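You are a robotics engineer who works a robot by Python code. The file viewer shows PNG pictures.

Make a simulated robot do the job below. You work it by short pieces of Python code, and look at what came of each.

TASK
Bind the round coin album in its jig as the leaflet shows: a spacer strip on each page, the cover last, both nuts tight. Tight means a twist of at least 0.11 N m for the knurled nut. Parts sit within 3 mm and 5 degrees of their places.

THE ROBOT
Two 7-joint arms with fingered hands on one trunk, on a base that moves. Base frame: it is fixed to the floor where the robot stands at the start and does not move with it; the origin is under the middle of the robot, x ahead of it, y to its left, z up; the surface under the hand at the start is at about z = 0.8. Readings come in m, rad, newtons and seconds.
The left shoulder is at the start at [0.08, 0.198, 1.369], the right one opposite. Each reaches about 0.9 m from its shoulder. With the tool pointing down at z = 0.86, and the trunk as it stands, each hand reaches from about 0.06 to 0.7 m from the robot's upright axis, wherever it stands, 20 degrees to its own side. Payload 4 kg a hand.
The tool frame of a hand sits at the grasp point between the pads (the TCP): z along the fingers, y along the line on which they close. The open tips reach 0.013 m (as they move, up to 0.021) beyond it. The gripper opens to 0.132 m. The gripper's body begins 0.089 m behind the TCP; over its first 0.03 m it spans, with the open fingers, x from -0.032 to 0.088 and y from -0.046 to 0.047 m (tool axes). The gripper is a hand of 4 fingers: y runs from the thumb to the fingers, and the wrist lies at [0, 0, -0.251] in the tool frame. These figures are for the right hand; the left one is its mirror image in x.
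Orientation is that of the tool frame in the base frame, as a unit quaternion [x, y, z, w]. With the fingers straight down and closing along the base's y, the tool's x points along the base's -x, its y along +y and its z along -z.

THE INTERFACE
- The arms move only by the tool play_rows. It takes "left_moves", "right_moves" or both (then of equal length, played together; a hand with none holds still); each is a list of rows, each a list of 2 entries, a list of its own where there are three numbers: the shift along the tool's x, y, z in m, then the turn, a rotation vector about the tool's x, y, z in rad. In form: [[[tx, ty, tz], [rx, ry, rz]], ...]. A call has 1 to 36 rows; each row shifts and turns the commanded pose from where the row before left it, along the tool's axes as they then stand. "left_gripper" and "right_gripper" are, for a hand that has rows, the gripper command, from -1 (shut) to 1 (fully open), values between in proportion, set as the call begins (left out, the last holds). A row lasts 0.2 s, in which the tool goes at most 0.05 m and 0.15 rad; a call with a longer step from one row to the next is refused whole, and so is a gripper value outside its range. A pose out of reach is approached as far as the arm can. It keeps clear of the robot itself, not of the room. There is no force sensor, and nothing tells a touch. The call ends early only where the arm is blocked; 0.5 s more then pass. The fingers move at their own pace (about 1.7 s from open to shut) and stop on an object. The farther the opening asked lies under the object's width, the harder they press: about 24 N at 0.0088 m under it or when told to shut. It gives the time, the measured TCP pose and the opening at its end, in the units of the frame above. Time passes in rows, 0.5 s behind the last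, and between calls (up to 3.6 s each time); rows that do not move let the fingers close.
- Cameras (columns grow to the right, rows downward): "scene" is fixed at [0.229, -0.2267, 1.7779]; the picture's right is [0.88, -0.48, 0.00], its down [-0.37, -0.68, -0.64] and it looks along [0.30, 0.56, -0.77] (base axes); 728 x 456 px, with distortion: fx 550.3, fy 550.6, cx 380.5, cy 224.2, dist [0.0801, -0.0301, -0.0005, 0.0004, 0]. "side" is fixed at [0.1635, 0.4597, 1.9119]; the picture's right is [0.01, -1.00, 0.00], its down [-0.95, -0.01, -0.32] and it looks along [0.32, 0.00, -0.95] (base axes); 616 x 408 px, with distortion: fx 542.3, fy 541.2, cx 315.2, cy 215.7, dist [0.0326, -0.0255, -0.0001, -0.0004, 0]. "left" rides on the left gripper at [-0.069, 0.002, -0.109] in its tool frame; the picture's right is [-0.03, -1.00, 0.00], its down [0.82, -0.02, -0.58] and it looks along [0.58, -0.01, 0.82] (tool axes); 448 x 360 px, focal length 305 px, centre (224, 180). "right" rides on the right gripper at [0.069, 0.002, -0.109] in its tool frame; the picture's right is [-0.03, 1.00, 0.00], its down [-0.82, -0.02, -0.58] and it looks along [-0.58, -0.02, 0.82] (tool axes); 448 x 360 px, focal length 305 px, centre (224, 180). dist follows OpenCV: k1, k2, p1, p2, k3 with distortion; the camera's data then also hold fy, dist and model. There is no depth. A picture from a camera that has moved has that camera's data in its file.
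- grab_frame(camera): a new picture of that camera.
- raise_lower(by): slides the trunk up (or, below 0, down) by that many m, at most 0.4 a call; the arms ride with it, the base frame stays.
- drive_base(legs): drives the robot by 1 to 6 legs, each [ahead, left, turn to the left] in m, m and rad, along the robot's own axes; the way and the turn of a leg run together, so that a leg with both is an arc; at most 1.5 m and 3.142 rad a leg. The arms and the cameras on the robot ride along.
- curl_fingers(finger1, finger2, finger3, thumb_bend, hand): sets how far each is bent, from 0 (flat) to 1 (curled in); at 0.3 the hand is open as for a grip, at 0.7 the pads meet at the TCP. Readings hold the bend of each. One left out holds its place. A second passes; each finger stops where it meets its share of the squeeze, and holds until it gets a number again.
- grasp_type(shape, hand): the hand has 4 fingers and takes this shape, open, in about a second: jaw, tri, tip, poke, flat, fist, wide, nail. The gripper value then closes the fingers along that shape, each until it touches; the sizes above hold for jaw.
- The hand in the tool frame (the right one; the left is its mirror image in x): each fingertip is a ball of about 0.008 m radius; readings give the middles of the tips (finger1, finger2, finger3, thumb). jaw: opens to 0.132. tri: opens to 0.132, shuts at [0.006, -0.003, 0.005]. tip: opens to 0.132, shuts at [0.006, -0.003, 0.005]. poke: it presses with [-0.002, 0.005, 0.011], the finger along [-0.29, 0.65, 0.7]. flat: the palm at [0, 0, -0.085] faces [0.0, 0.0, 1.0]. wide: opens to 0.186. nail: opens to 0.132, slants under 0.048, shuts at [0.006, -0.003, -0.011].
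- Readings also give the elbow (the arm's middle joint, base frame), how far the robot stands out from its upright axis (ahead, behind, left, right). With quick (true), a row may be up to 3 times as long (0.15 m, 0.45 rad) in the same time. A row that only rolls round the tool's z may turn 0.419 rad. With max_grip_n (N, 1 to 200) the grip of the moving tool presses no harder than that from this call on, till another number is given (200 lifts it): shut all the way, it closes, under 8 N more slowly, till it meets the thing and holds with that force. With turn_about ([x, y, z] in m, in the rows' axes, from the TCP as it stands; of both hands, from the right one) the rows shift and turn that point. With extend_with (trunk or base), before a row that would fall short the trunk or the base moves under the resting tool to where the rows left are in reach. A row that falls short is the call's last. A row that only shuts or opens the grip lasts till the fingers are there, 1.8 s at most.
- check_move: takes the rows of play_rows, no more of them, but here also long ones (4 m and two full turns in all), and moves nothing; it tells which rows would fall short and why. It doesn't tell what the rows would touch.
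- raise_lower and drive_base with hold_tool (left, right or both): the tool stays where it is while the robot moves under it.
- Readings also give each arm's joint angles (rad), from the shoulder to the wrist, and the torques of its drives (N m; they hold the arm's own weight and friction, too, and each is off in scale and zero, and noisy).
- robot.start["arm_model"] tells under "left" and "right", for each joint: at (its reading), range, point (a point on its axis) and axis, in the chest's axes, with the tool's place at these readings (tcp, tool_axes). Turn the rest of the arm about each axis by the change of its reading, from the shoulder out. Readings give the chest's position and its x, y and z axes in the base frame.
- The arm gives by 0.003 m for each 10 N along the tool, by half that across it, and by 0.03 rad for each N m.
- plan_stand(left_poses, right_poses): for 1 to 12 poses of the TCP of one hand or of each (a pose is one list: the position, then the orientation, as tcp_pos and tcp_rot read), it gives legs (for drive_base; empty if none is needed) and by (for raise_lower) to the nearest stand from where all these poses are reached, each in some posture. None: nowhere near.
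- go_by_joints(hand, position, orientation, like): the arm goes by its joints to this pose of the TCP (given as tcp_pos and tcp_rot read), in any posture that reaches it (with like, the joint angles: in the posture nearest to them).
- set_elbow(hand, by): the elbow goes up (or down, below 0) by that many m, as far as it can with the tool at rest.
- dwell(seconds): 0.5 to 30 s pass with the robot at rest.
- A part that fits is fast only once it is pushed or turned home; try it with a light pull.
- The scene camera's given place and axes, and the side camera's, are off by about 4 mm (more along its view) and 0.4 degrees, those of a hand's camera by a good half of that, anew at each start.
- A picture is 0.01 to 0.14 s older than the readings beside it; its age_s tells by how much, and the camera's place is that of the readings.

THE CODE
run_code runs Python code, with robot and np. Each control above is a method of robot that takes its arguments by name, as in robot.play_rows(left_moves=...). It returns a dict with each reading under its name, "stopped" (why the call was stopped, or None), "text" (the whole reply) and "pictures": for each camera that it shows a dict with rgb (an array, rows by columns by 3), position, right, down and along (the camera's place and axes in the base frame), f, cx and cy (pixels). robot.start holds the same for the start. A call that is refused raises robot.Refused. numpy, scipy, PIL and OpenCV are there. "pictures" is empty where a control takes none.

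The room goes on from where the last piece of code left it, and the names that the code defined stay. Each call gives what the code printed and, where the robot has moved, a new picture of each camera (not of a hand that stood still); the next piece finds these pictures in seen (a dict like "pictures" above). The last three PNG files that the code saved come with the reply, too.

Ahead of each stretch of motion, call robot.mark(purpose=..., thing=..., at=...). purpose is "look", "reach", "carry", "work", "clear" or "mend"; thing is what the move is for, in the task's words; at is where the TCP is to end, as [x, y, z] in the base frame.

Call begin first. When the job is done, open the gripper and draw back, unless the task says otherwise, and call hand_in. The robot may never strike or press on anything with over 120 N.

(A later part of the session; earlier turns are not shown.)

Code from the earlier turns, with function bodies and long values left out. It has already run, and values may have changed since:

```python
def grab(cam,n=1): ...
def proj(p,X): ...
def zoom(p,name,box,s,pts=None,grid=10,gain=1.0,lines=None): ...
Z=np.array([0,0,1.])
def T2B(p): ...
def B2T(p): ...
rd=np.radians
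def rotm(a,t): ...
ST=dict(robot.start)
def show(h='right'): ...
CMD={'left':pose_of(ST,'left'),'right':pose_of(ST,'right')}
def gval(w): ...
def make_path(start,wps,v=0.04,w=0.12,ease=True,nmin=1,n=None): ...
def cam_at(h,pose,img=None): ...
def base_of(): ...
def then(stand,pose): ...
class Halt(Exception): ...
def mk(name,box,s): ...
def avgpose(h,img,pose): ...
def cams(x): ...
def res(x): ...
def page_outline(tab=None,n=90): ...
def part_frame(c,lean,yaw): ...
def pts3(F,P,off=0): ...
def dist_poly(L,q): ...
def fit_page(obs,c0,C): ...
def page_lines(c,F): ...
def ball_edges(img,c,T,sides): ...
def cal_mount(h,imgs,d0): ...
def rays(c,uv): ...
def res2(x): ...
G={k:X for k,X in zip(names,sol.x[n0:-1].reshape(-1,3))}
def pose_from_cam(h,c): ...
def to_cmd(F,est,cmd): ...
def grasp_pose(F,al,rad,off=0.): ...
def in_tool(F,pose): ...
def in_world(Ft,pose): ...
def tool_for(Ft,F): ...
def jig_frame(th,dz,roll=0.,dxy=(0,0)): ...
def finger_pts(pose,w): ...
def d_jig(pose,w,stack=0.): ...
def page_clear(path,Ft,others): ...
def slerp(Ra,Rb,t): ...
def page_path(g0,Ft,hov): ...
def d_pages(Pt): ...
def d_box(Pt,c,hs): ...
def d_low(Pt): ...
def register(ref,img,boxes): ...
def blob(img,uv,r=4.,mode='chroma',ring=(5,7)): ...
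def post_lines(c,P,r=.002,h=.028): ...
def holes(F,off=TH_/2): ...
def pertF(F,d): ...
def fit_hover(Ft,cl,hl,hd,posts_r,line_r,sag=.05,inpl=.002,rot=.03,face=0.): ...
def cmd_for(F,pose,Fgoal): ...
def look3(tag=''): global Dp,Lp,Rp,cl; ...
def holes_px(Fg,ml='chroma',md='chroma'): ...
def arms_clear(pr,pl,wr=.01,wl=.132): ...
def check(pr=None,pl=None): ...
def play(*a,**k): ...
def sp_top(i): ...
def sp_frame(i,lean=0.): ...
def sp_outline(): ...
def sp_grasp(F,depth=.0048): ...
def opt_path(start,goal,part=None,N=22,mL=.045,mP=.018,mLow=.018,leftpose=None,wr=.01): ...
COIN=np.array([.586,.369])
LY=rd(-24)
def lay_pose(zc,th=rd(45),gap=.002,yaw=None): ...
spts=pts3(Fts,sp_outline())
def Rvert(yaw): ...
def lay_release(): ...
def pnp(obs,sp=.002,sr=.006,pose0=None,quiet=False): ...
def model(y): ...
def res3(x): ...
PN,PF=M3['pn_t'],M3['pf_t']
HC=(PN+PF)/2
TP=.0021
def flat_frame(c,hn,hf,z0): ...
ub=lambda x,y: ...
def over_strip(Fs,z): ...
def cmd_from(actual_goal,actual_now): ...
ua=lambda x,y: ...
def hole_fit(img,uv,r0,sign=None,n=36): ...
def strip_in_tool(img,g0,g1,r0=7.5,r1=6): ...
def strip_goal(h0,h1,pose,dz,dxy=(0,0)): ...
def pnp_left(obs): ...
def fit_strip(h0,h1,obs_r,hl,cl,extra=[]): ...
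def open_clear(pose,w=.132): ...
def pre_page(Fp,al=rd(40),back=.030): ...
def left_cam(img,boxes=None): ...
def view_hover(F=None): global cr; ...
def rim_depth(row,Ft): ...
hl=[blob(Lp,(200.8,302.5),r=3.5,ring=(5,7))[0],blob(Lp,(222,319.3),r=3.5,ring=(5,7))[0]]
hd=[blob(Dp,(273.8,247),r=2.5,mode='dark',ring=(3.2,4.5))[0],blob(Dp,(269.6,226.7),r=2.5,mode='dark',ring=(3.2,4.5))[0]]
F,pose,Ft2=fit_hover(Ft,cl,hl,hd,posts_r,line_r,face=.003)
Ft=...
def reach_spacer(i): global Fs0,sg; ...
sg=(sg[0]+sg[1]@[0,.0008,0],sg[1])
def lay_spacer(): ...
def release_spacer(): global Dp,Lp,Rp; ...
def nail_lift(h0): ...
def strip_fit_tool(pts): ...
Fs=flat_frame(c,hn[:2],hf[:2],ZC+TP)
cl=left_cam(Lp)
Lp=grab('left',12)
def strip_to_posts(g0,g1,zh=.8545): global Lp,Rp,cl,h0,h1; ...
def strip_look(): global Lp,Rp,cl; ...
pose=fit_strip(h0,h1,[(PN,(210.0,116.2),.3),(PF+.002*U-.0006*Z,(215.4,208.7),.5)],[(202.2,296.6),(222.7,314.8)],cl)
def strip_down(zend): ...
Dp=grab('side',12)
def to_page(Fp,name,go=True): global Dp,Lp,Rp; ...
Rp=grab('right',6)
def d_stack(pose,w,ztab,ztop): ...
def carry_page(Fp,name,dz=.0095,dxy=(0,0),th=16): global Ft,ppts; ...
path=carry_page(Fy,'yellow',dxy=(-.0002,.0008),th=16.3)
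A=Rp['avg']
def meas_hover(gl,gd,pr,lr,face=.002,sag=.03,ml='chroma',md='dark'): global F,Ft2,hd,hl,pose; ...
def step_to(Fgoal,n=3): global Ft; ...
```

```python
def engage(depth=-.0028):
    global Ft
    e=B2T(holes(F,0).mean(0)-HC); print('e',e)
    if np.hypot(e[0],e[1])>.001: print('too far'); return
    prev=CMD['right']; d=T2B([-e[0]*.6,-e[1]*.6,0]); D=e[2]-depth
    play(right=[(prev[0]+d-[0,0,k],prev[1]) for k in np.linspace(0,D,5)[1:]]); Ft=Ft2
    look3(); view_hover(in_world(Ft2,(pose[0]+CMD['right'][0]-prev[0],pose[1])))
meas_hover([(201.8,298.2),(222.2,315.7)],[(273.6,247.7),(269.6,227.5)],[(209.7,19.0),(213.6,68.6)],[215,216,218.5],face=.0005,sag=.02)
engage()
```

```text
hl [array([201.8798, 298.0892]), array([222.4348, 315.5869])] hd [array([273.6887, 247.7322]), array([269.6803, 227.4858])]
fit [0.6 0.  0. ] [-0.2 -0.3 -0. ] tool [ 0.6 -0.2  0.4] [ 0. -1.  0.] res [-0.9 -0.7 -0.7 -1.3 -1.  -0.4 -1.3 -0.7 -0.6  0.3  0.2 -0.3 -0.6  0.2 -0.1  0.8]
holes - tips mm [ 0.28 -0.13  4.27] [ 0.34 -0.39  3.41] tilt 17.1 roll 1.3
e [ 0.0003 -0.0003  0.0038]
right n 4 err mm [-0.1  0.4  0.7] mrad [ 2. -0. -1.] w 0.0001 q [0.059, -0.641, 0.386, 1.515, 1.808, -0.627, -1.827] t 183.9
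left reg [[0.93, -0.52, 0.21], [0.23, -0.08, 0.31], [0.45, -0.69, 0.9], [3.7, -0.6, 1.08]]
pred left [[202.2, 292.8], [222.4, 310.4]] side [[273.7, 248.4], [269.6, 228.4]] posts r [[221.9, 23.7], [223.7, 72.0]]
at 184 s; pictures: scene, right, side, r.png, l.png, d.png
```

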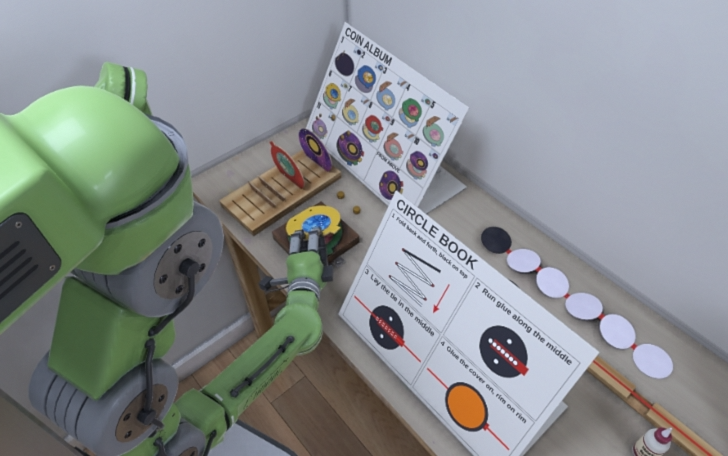

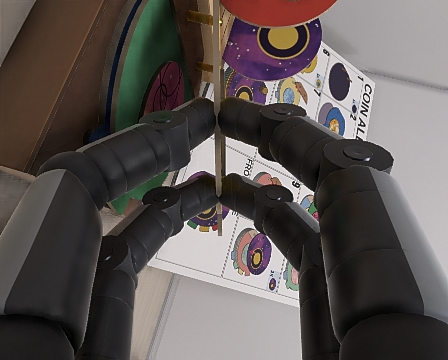

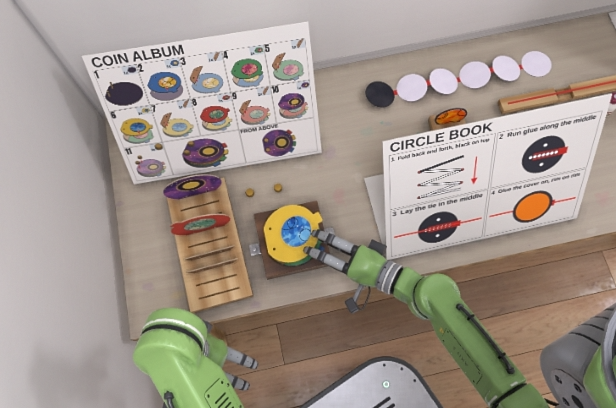

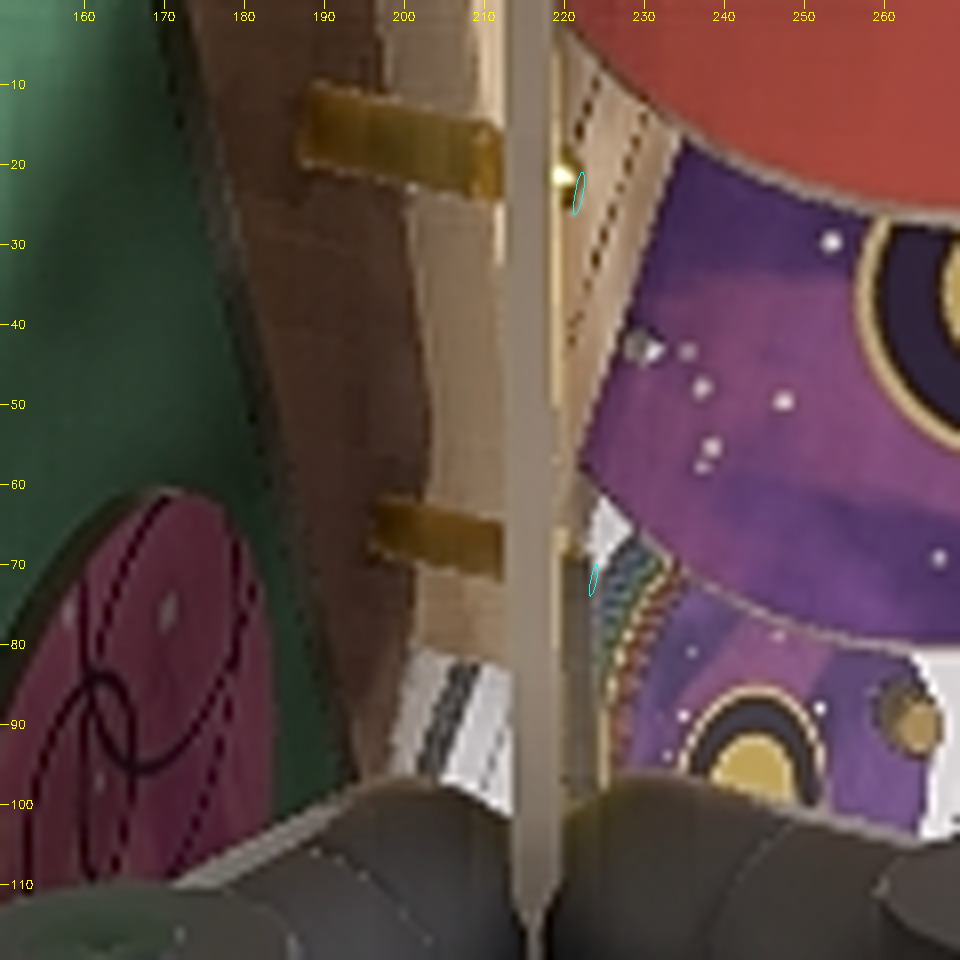

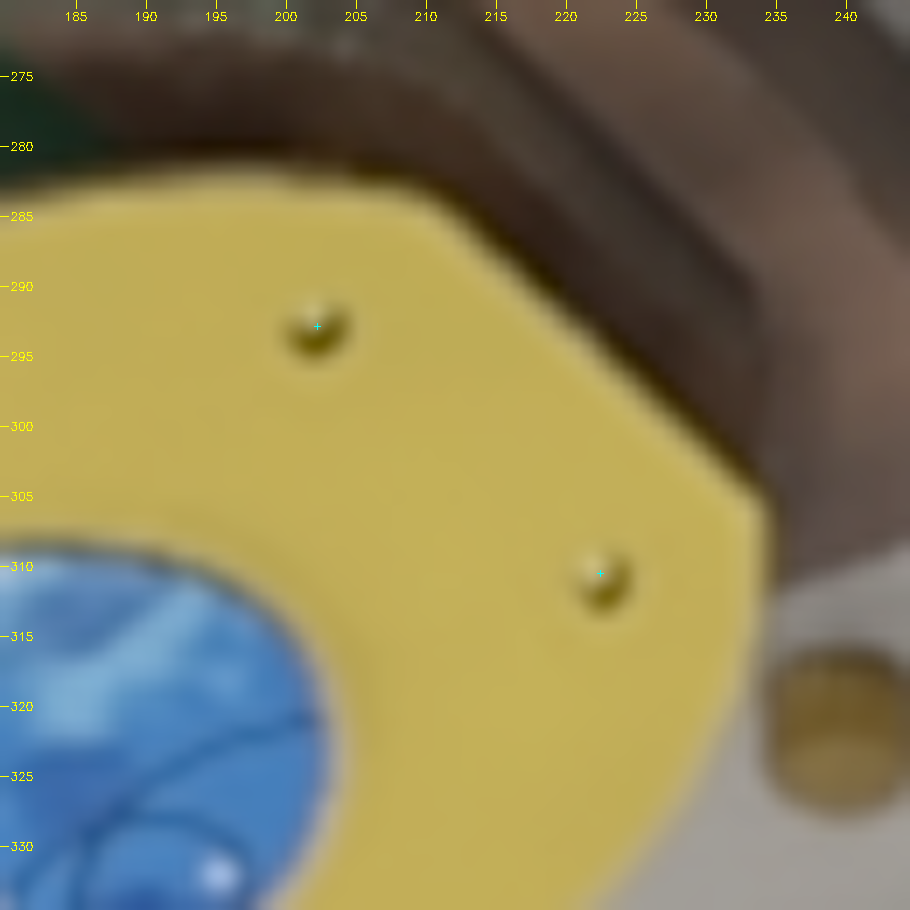

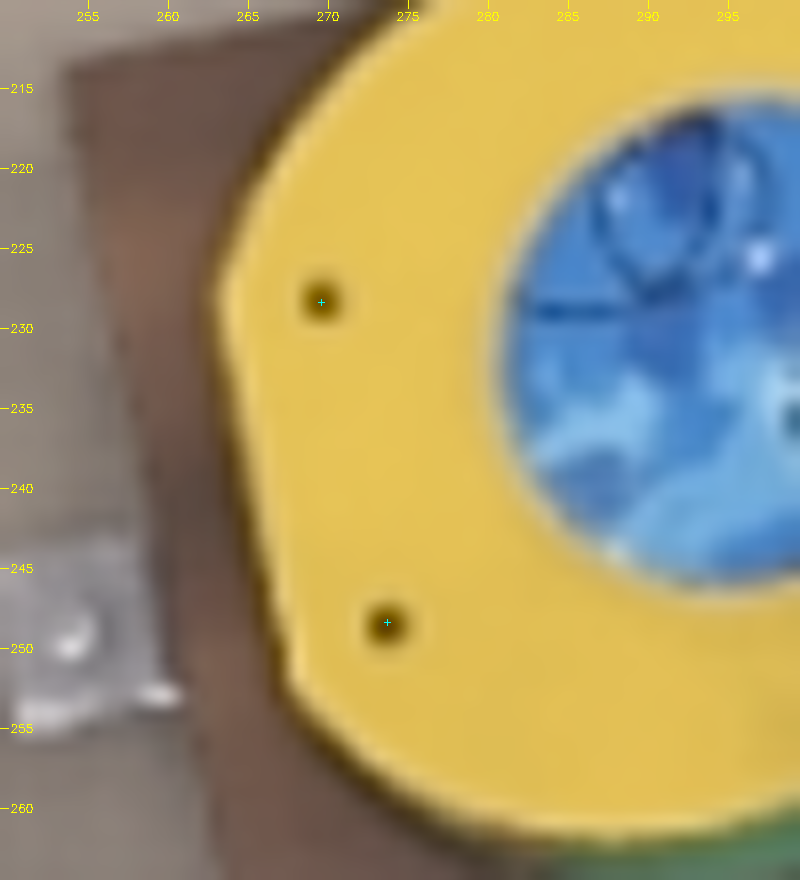

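```python
def page_release(name,down,ztop):
    p,R=CMD['right']; zt=R[:,2]; hz=zt*[1,1,0]; hz/=np.linalg.norm(hz)
    dn=[(p-[0,0,k],R) for k in(down/2,down)]; p2=dn[-1][0]; bk=[(p2,R)]*2+[(p2-hz*k,R) for k in(.003,.007,.012,.017,.022)]
    print([float(round(d_stack(q,.010,.8326,ztop),4)) for q in dn+bk])
    if not check(dn+bk): return
    play(right=dn); robot.mark(purpose='clear',thing=name,at=bk[-1][0].tolist())
    play(right=bk,rg=gval(.009),max_grip_n=30); show(); look3()
    zoom(Lp,'l.png',(100,220,280,345),6,grid=10,gain=1.3); zoom(Rp,'r.png',(60,0,300,200),4,grid=20,gain=1.3)
page_release('yellow page',.003,.8326)
```

```text
[0.004, 0.0025, 0.0025, 0.0025, 0.0036, 0.0057, 0.0076, 0.0087, 0.0099]
every row is in reach
right n 2 err mm [ 0.8 -0.6  0.7] mrad [ 2. -0. -1.] w 0.0001 q [0.059, -0.634, 0.377, 1.51, 1.82, -0.628, -1.84] t 184.5
right n 7 err mm [0.1 1.6 0.5] mrad [ 2. -0. -1.] w 0.009 q [0.134, -0.675, 0.365, 1.543, 1.841, -0.714, -1.843] t 187.3
right t 187.3 tcp [0.5348 0.3268 0.8736] z [ 0.652  0.724 -0.225] x [-0.758  0.626 -0.186] w 0.009 q [0.134, -0.675, 0.365, 1.543, 1.841, -0.714, -1.843]
left reg [[0.9, -0.49, 0.18], [0.23, -0.06, 0.3], [0.5, -0.77, 0.84], [0.63, -0.06, 1.1]]
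at 187 s; pictures: scene, right, side, l.png, r.png
```

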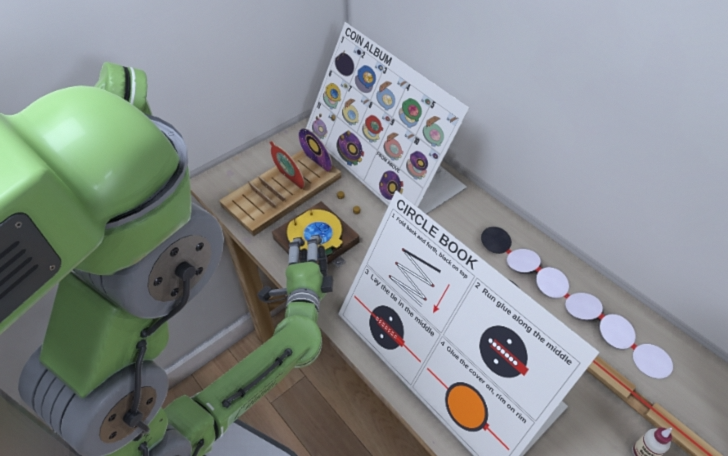

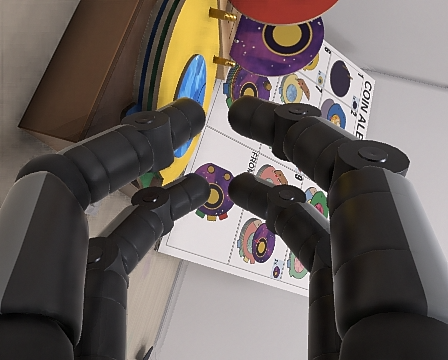

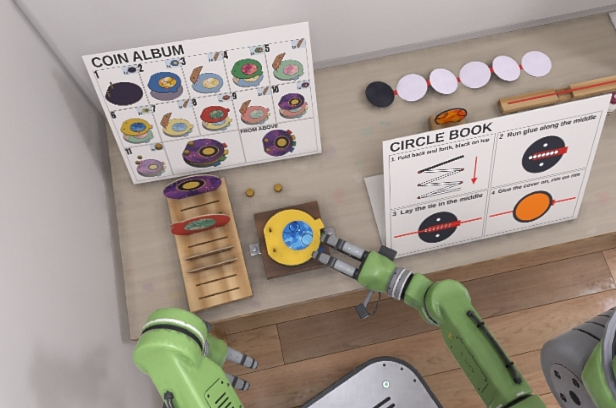

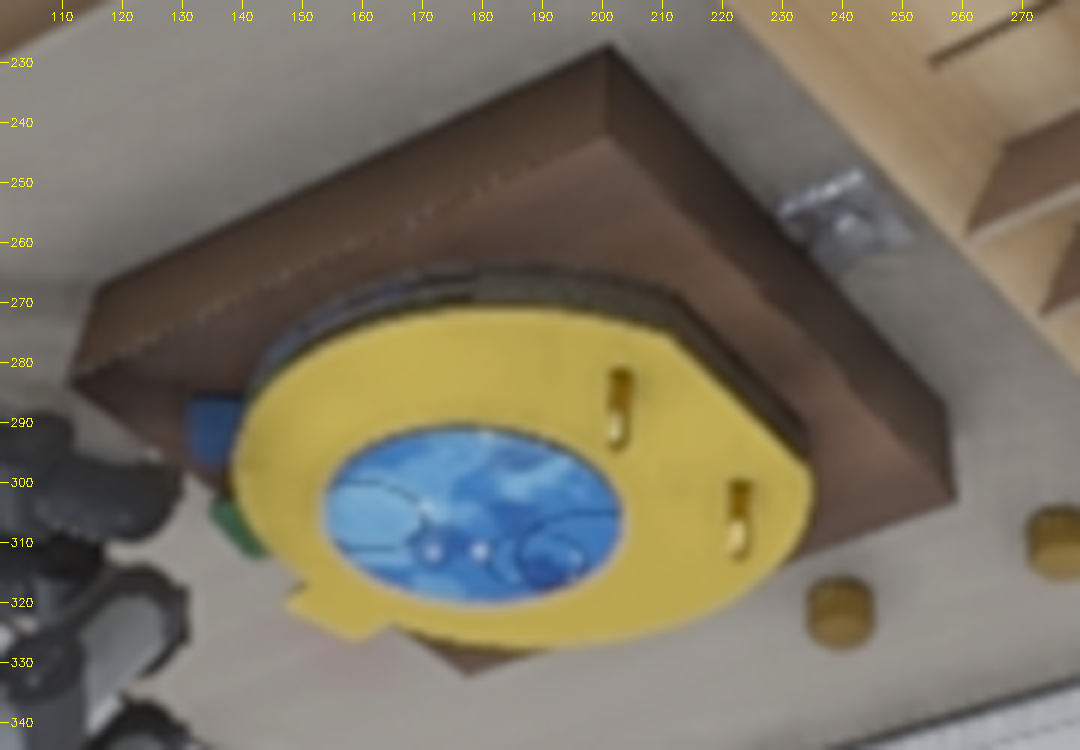

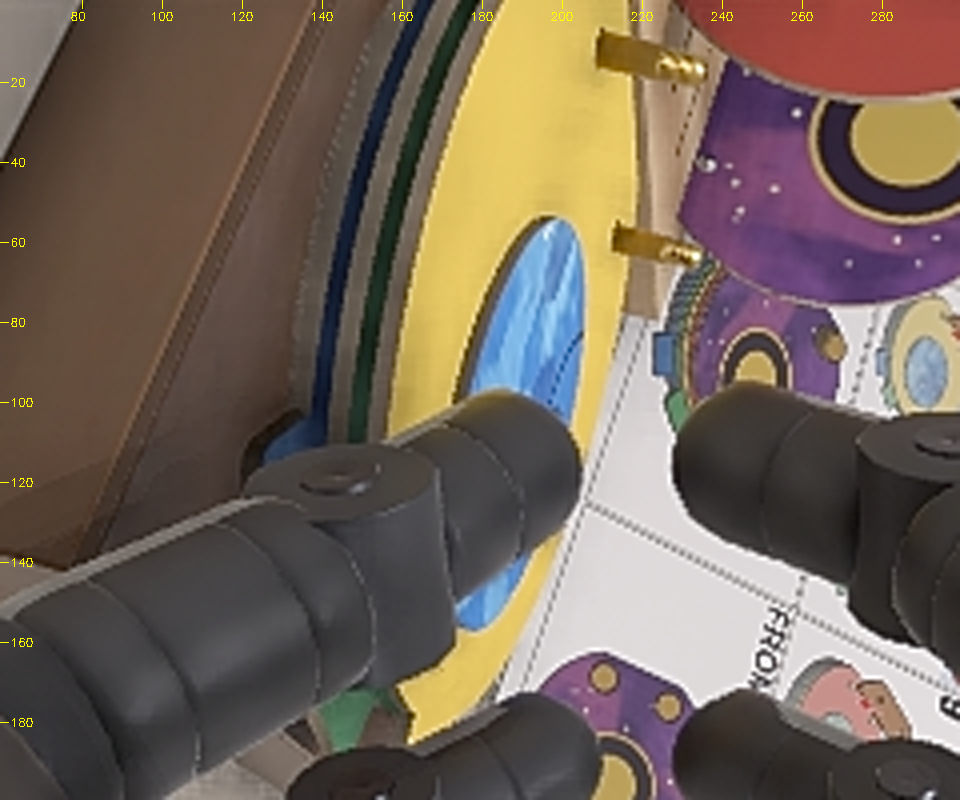

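```python
ZC=.830+4*TP
def reach_spacer(i):
    global Fs0,sg,Rp
    Fs0=sp_frame(i); sg=sp_grasp(Fs0); sg=(sg[0]+sg[1]@[.0013,.0013,0],sg[1]); pre=(sg[0]+[0,0,.028],sg[1])
    s0=(CMD['right'][0]+T2B([.001,.003,.012]),CMD['right'][1])
    path=make_path(CMD['right'],[s0]+opt_path(s0,pre,mLow=.02),v=.03,w=.125)
    d=[d_stack(q,.010,.8326,ZC) for q in path[:10]]; print(len(path),np.round(d,4)); m=arms_clear(path,[CMD['left']])
    if check(path) and min(d)>.007 and m[0]>.04 and m[1]>.03:
        robot.mark(purpose='reach',thing='spacer strip',at=sg[0].tolist())
        play(right=path); show(); Rp=grab('right',6); c=cam_at('right',CMD['right'])
        zoom(Rp,'r.png',(130,0,310,240),4,grid=10,gain=1.3,lines=[proj(c,pts3(Fs0,sp_outline(),o)) for o in(-.001,.001)])
reach_spacer(2)
```

```text
short [-0.0019 -0.0139  0.0001 -0.0544  0.    ] min [0.047 0.032 0.005 0.094 0.004]
21 [0.0217 0.022  0.0221 0.0238 0.0254 0.0264 0.0272 0.0278 0.0285 0.0294]
right rows 21 ik err 0.0001 leaflet clr 0.047 q end [-0.57  0.62  0.4   0.49  0.57 -1.83 -1.7 ] qmin [-0.57 -0.7   0.4   0.49  0.57 -1.86 -1.78] qmax [ 0.11  0.62  0.82  1.57  1.77 -0.68 -1.19]
arm to arm 0.083 left q [-0.03 -0.88  1.5   1.28  2.2   2.44 -0.27]
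every row is in reach
right n 21 err mm [1.3 0.3 0.8] mrad [-0. -3. -3.] w 0.0092 q [-0.567, 0.572, 0.429, 0.534, 0.588, -1.857, -1.682] t 192.5
right t 192.5 tcp [0.5648 0.5516 0.8674] z [ 0.003 -0.    -1.   ] x [ 0.041 -0.999  0.   ] w 0.0092 q [-0.567, 0.572, 0.429, 0.534, 0.588, -1.857, -1.682]
at 193 s; pictures: scene, right, side, r.png
```

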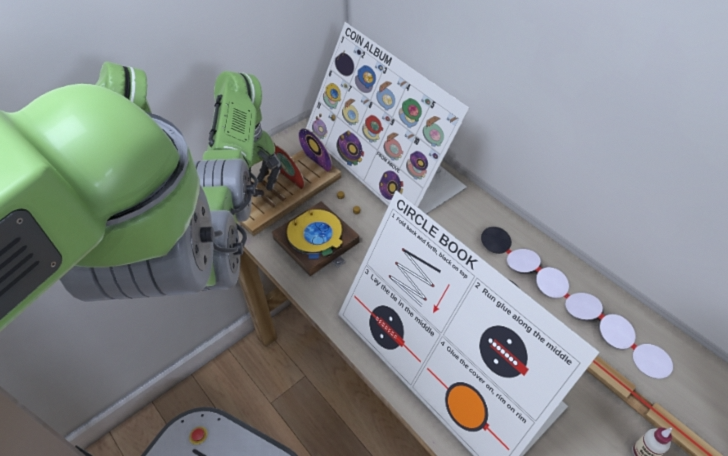

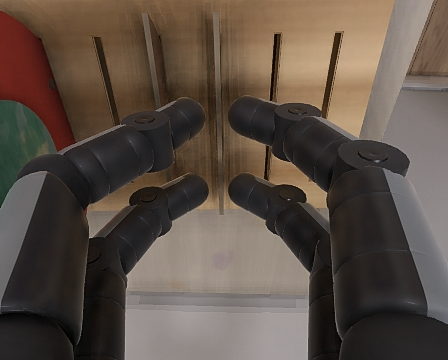

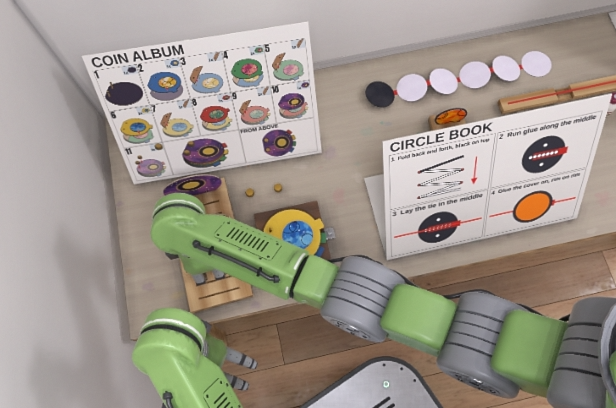

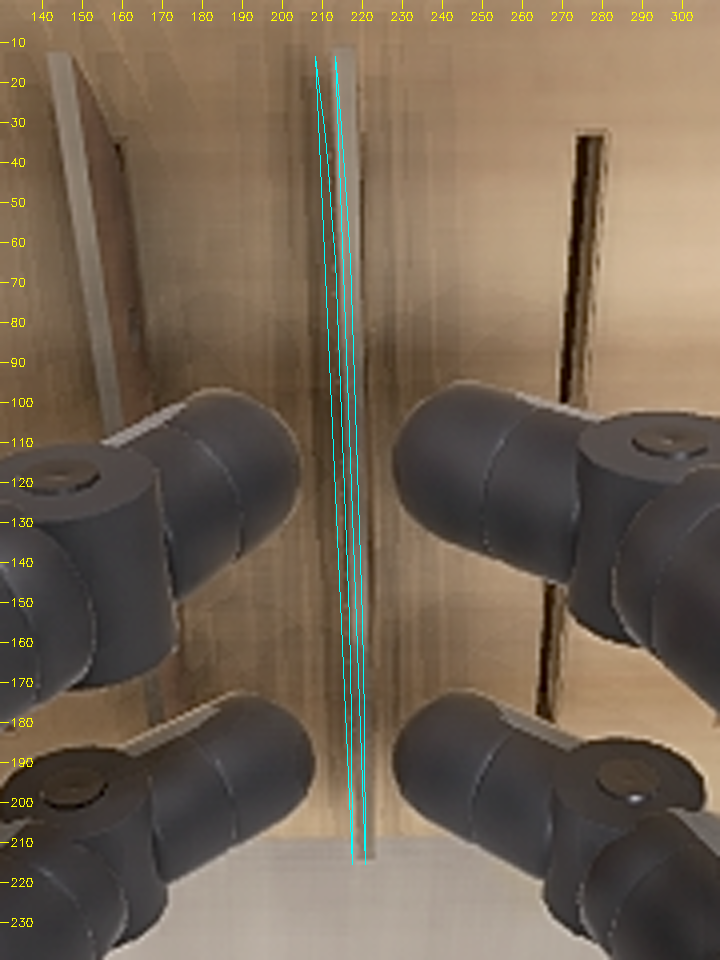

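```python
def lay_spacer():
    p,R=CMD['right']; up=[(p+[0,0,d],R) for d in(.006,.018,.036)]
    lay=lay_pose(ZC,rd(47),gap=.0012); lay=(lay[0]-T2B(rotm(Z,LY)@[0,.005,0]),lay[1]); above=(lay[0]+[0,0,.012],lay[1])
    pa=opt_path(up[-1],above,spts,mLow=.018)
    return up+make_path(up[-1],pa,v=.03,w=.125)+[(lay[0]+[0,0,d],lay[1]) for d in(.006,.002,0)]
def take_spacer(dy=0.):
    global sg,Rp,Lp
    sg=(sg[0]+sg[1]@[0,dy,0],sg[1])
    play(right=make_path(CMD['right'],[sg],v=.007))
    play(right=[sg]*3,rg=-1,max_grip_n=12); Rp=grab('right',4); zoom(Rp,'r0.png',(120,0,320,260),3,grid=20,gain=1.3)
    path=lay_spacer(); print([float(round(d_jig(q,.002,ZC-.827),4)) for q in path[-6:]]); m=arms_clear(path,[CMD['left']])
    if check(path) and m[0]>.04 and m[1]>.03:
        robot.mark(purpose='carry',thing='spacer strip',at=path[-1][0].tolist())
        play(right=path); show(); Rp=grab('right',4); Lp=grab('left',8)
        zoom(Lp,'l.png',(100,220,280,345),6,grid=10,gain=1.3); zoom(Rp,'r.png',(60,0,380,280),3,grid=20,gain=1.2)
take_spacer(.0002)
```

```text
right n 6 err mm [ 2.1 -0.3  2.1] mrad [-0. -3. -3.] w 0.0093 q [-0.567, 0.634, 0.325, 0.496, 0.534, -1.744, -1.735] t 194.0
right n 3 err mm [ 1.9 -0.5  1.6] mrad [ 1. -2. -3.] w 0.0007 q [-0.567, 0.632, 0.325, 0.496, 0.534, -1.742, -1.735] t 195.0
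short [-0.0026 -0.0132  0.0001 -0.0533 -0.0261] min [0.048 0.031 0.007 0.093 0.051]
[0.0265, 0.0195, 0.0149, 0.0089, 0.0049, 0.0029]
right rows 25 ik err 0.0001 leaflet clr 0.042 q end [ 0.03 -0.56  0.91  1.22  0.97 -1.3  -0.63] qmin [-0.57 -0.58  0.32  0.49  0.54 -1.96 -1.74] qmax [ 0.03  0.64  1.    1.24  0.97 -1.3  -0.6 ]
arm to arm 0.082 left q [-0.04 -0.89  1.5   1.29  2.2   2.44 -0.27]
every row is in reach
right n 25 err mm [1.8 0.1 1.6] mrad [ 1.  4. -0.] w 0.0003 q [0.037, -0.572, 0.934, 1.208, 0.974, -1.297, -0.632] t 200.9
right t 200.9 tcp [0.5845 0.3617 0.862 ] z [ 0.275  0.624 -0.732] x [-0.913  0.407  0.004] w 0.0003 q [0.037, -0.572, 0.934, 1.208, 0.974, -1.297, -0.632]
at 201 s; pictures: scene, right, side, r0.png, l.png, r.png
```

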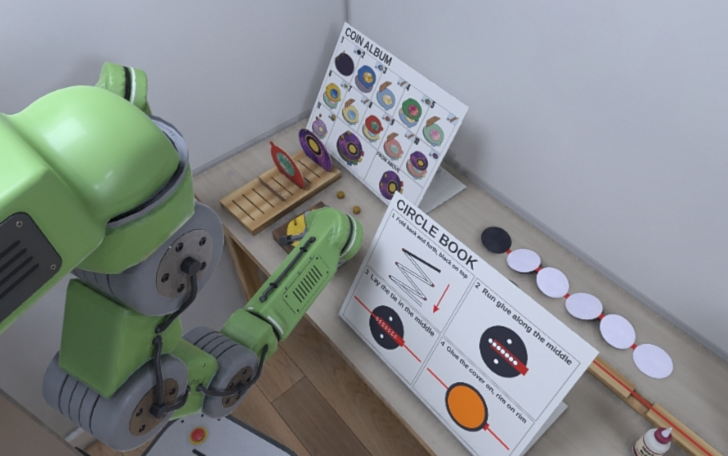

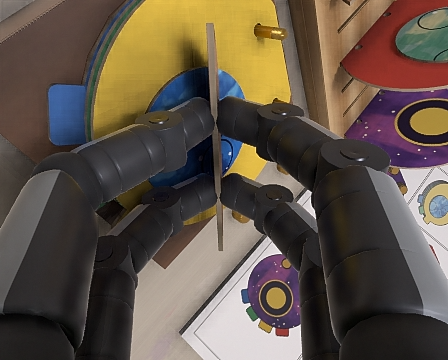

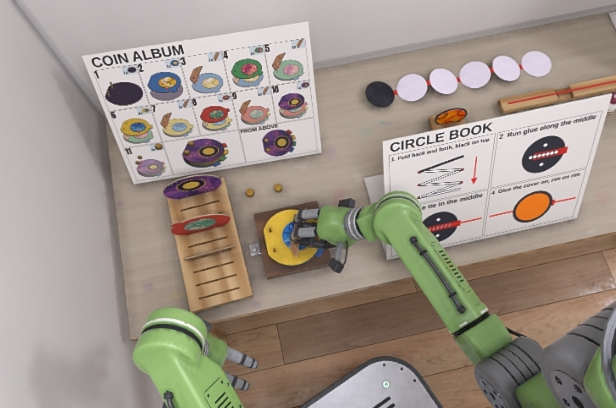

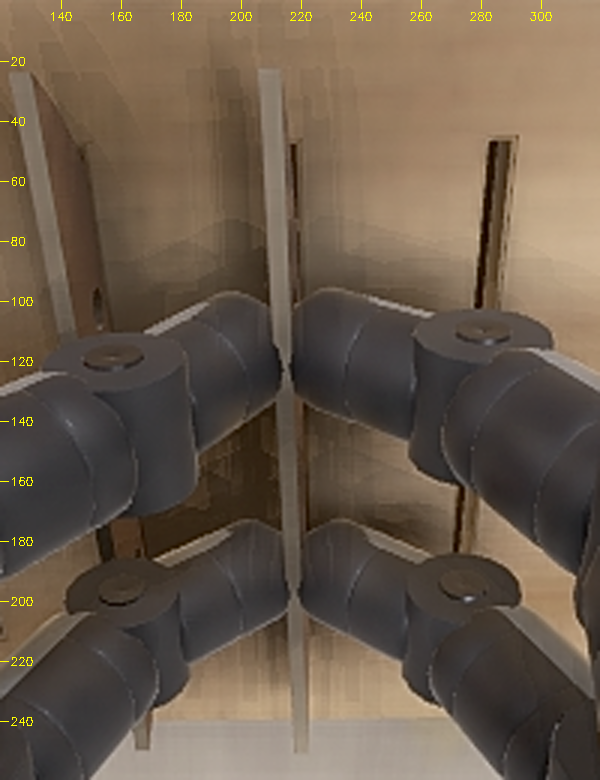

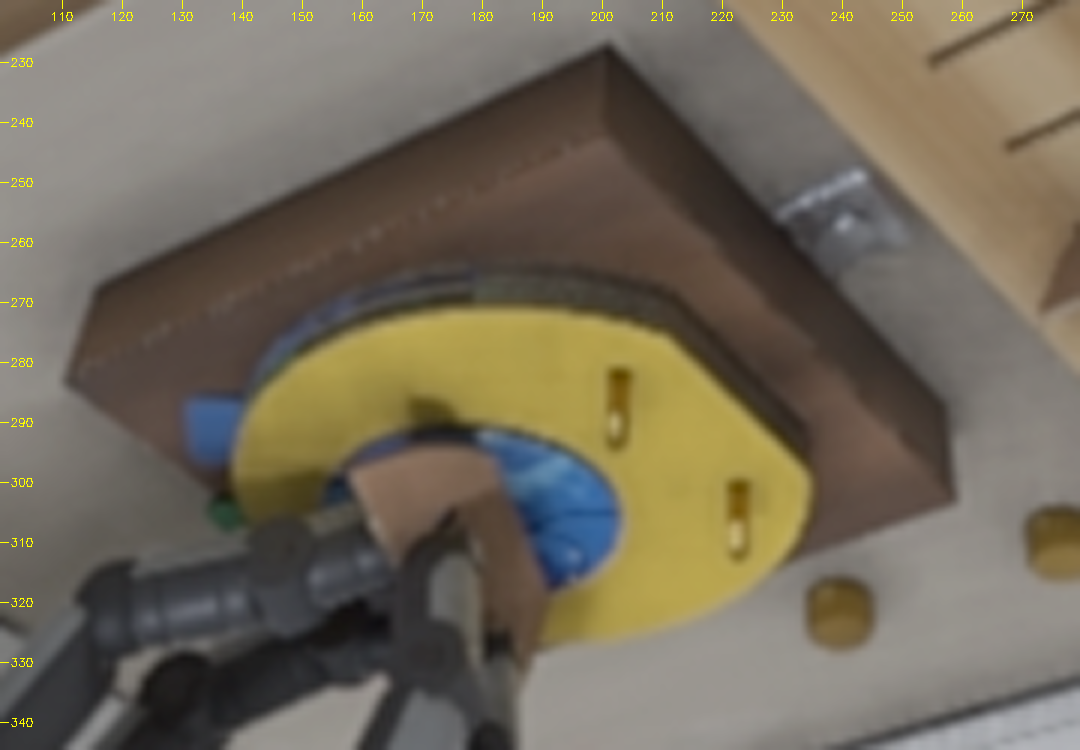

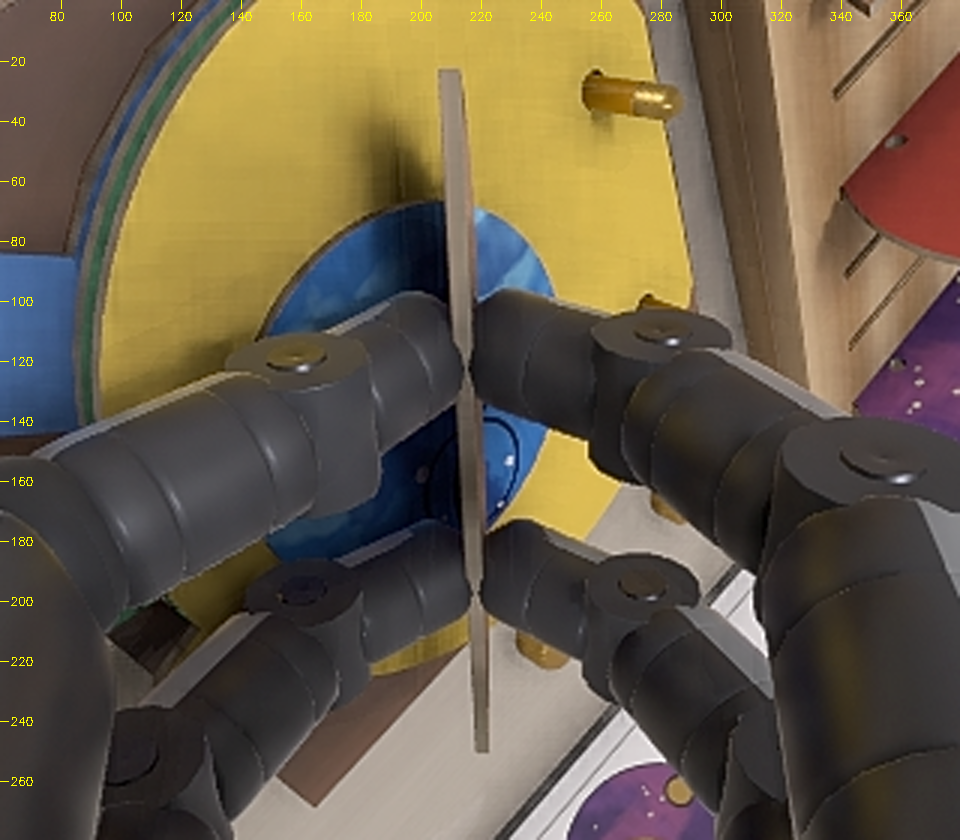

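```python
release_spacer()
```

```text
every row is in reach
right n 15 err mm [-0.4  0.6  0.9] mrad [ 4. -1.  2.] w 0.0106 q [-0.271, -0.14, 1.15, 0.681, 0.71, -2.084, 0.169] t 205.2
right t 206.1 tcp [0.586  0.3691 0.8909] z [ 0.001  0.004 -1.   ] x [-0.914  0.405  0.   ] w 0.1249 q [-0.269, -0.14, 1.148, 0.682, 0.71, -2.082, 0.166]
[[304.9  38.7]
 [328.5 121.9]
 [ 65.9  34.5]
 [190.  213.8]
 [375.8 147.9]
 [367.3  26.9]]
at 206 s; pictures: scene, right, side, r.png, l.png
```

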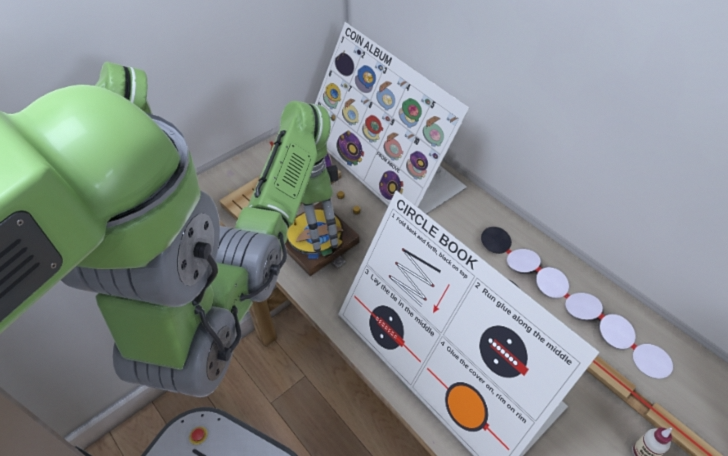

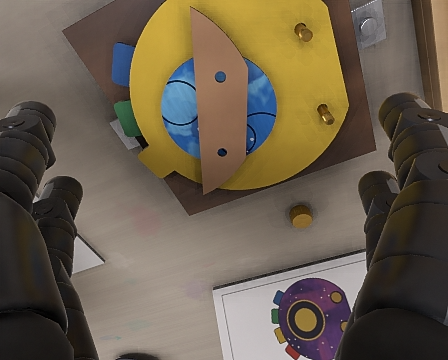

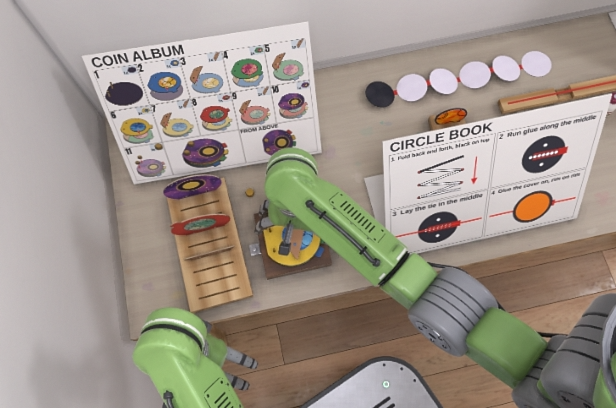

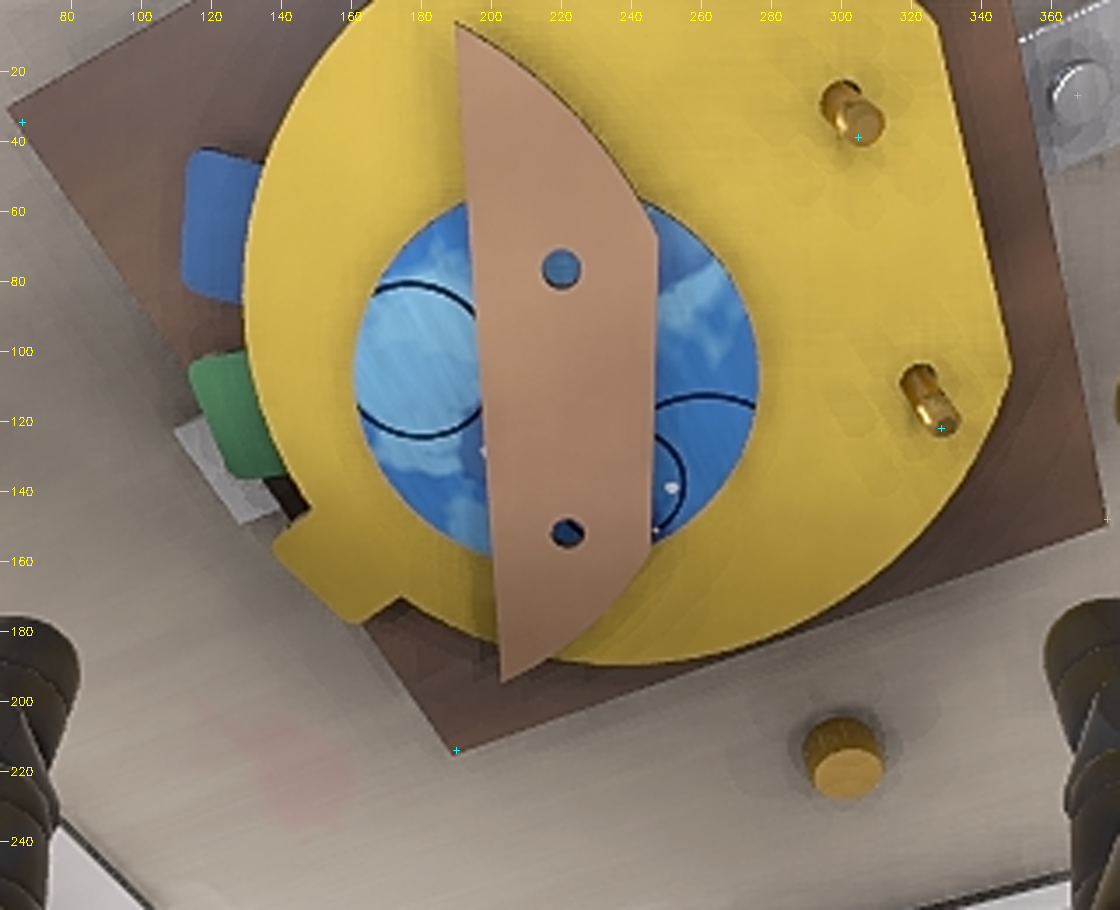

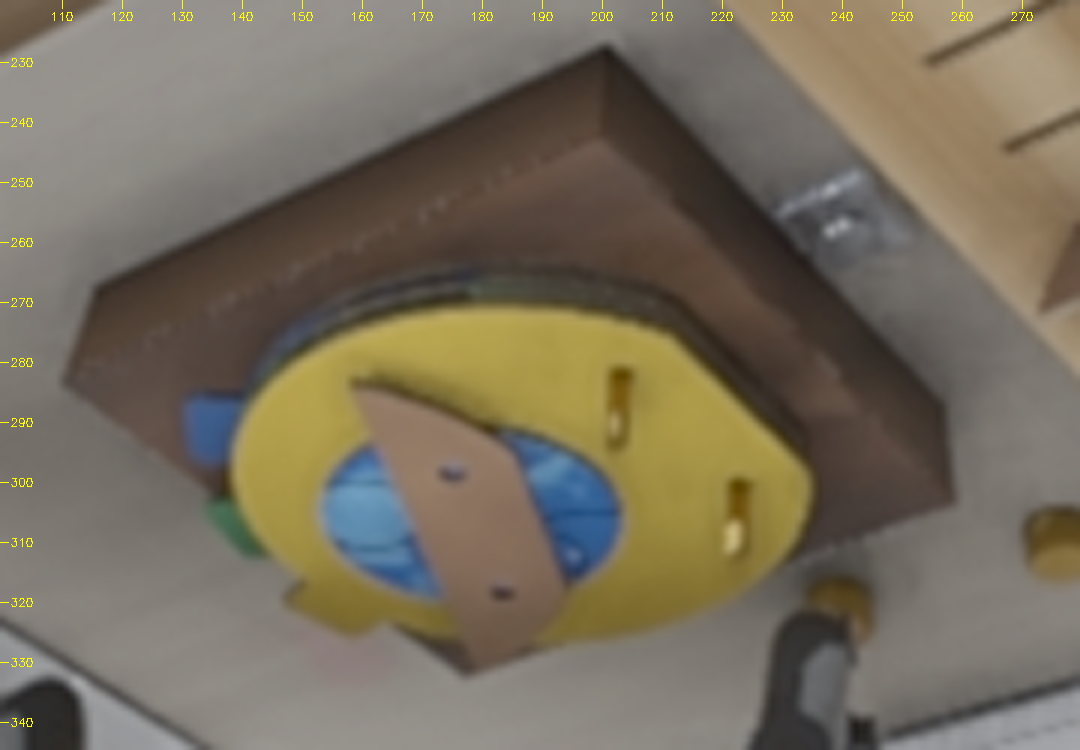

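```python
def nail_take(obs,g0,g1,press=.0040):
    global pose,Fs,Rp
    pose=pnp(obs); c=cam_at('right',pose); hn=hole_fit(Rp,g0,5.7); hf=hole_fit(Rp,g1,4.6); print(hn,hf)
    Fs=flat_frame(c,hn[:2],hf[:2],ZC+TP); g=over_strip(Fs,ZC)
    cc=g[1].T@(T2B([*COIN,ZC])-g[0]); print('coin in tool',cc,'posts',[np.round(g[1].T@(P-g[0]),4) for P in(PN,PF)])
    if abs(cc[1])>.005: print('off centre'); return
    g=(g[0]+g[1][:,1]*cc[1]*.5+g[1][:,0]*np.clip(cc[0],-.002,.002)*.3,g[1]); gc=cmd_from(g,pose); gc=(np.r_[gc[0][:2],ZC-press],gc[1]); print(B2T(gc[0]))
    pa=make_path(CMD['right'],[(gc[0]+[0,0,.022],gc[1])],n=12)+[(gc[0]+[0,0,d],gc[1]) for d in(.017,.011,.006,.003,.0012,0)]
    robot.mark(purpose='reach',thing='spacer strip',at=gc[0].tolist())
    play(right=pa,rg=gval(.036),max_grip_n=30); print(ST['right_fingertips'])
    if not .031<ST['right_grip_width']<.041: return
    play(right=[gc]*6,rg=-1,max_grip_n=5); print(ST['right_fingertips'])
    Rp=grab('right',6); zoom(Rp,'r0.png',(110,0,350,270),3.5,grid=20,gain=1.3)
nail_take([(PN,(305.8,34.2)),(PF,(330.2,120.8)),(G['j_nr'],(61.3,30.3)),(G['j_fr'],(189.3,215.2)),(G['j_fl'],(376,149.5))],(220,76.5),(221.8,151.7))
```

```text
pnp mm [ 2.4 -0.5 -2.9] mrad [4. 6. 5.] res px [ 0.2  0.8 -0.5  0.   0.3  0.3 -1.3 -0.3  1.2 -1.2]
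[219.9617  76.5272   5.5823   5.7518] [221.7245 152.0212   4.6753   4.0774]
top z by holes 0.8411, expected 0.8405 mid [0.5883 0.3698 0.8408] yaw -24.0
coin in tool [ 0.0018 -0.0017  0.    ] posts [array([ 0.0428,  0.0378, -0.0155]), array([ 0.0027,  0.0552, -0.0155])]
[0.5851 0.3698 0.8344]
right n 18 err mm [ 1.9 -0.2  2.4] mrad [ 4. -0.  0.] w 0.0356 q [-0.276, -0.082, 0.991, 0.661, 0.607, -1.901, 0.086] t 210.1
[[0.0183, 0.0261, -0.0117], [-0.0178, 0.0261, -0.0115], [-0.0183, -0.0262, -0.0105], [0.0177, -0.0264, -0.011]]
right n 6 err mm [ 0.8  0.9 -0.1] mrad [2. 0. 0.] w 0.0117 q [-0.278, -0.084, 0.99, 0.66, 0.607, -1.901, 0.086] t 211.8
[[0.0186, 0.0103, -0.0122], [-0.0186, 0.0103, -0.0125], [-0.0182, -0.0094, -0.0131], [0.0182, -0.0143, -0.0118]]
at 212 s; pictures: scene, right, side, r0.png
```

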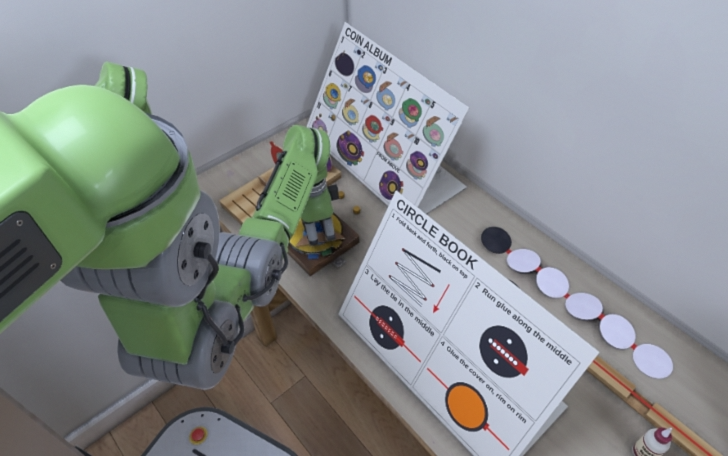

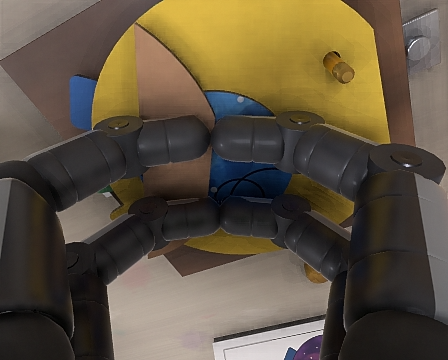

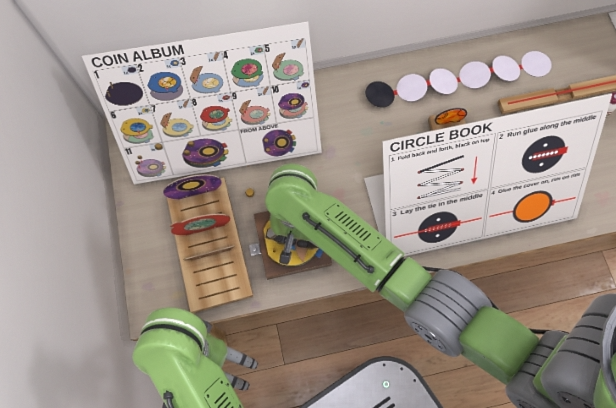

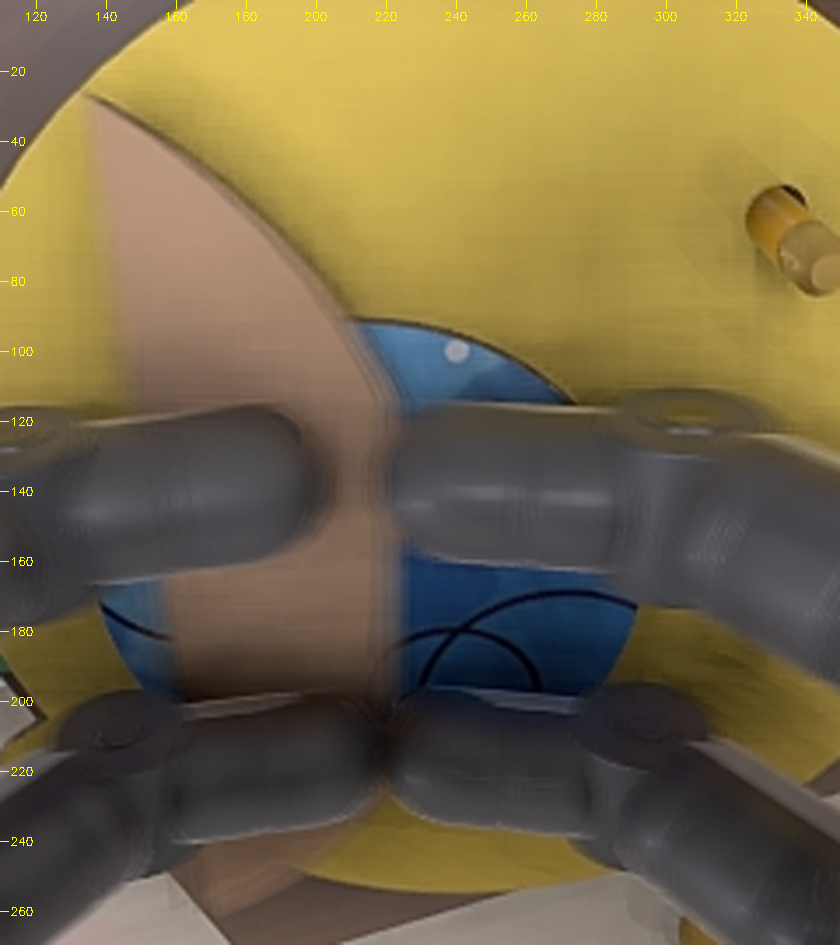

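```python
Rp=grab('right',8); Lp=grab('left',12); cl=left_cam(Lp); print(ST['right_fingertips'])
zoom(Rp,'r0.png',(60,0,380,290),3,grid=20,gain=1.3); zoom(Lp,'l.png',(120,255,245,340),8,grid=10,gain=1.3)
```

```text
left reg [[0.53, -0.32, 0.2], [0.1, 0.01, 0.3], [0.2, -0.28, 0.57], [5.15, -1.33, 1.15]]
[[0.0186, 0.0103, -0.0122], [-0.0186, 0.0103, -0.0125], [-0.0182, -0.0094, -0.0131], [0.0182, -0.0143, -0.0118]]
at 215 s; pictures: r0.png, l.png
```

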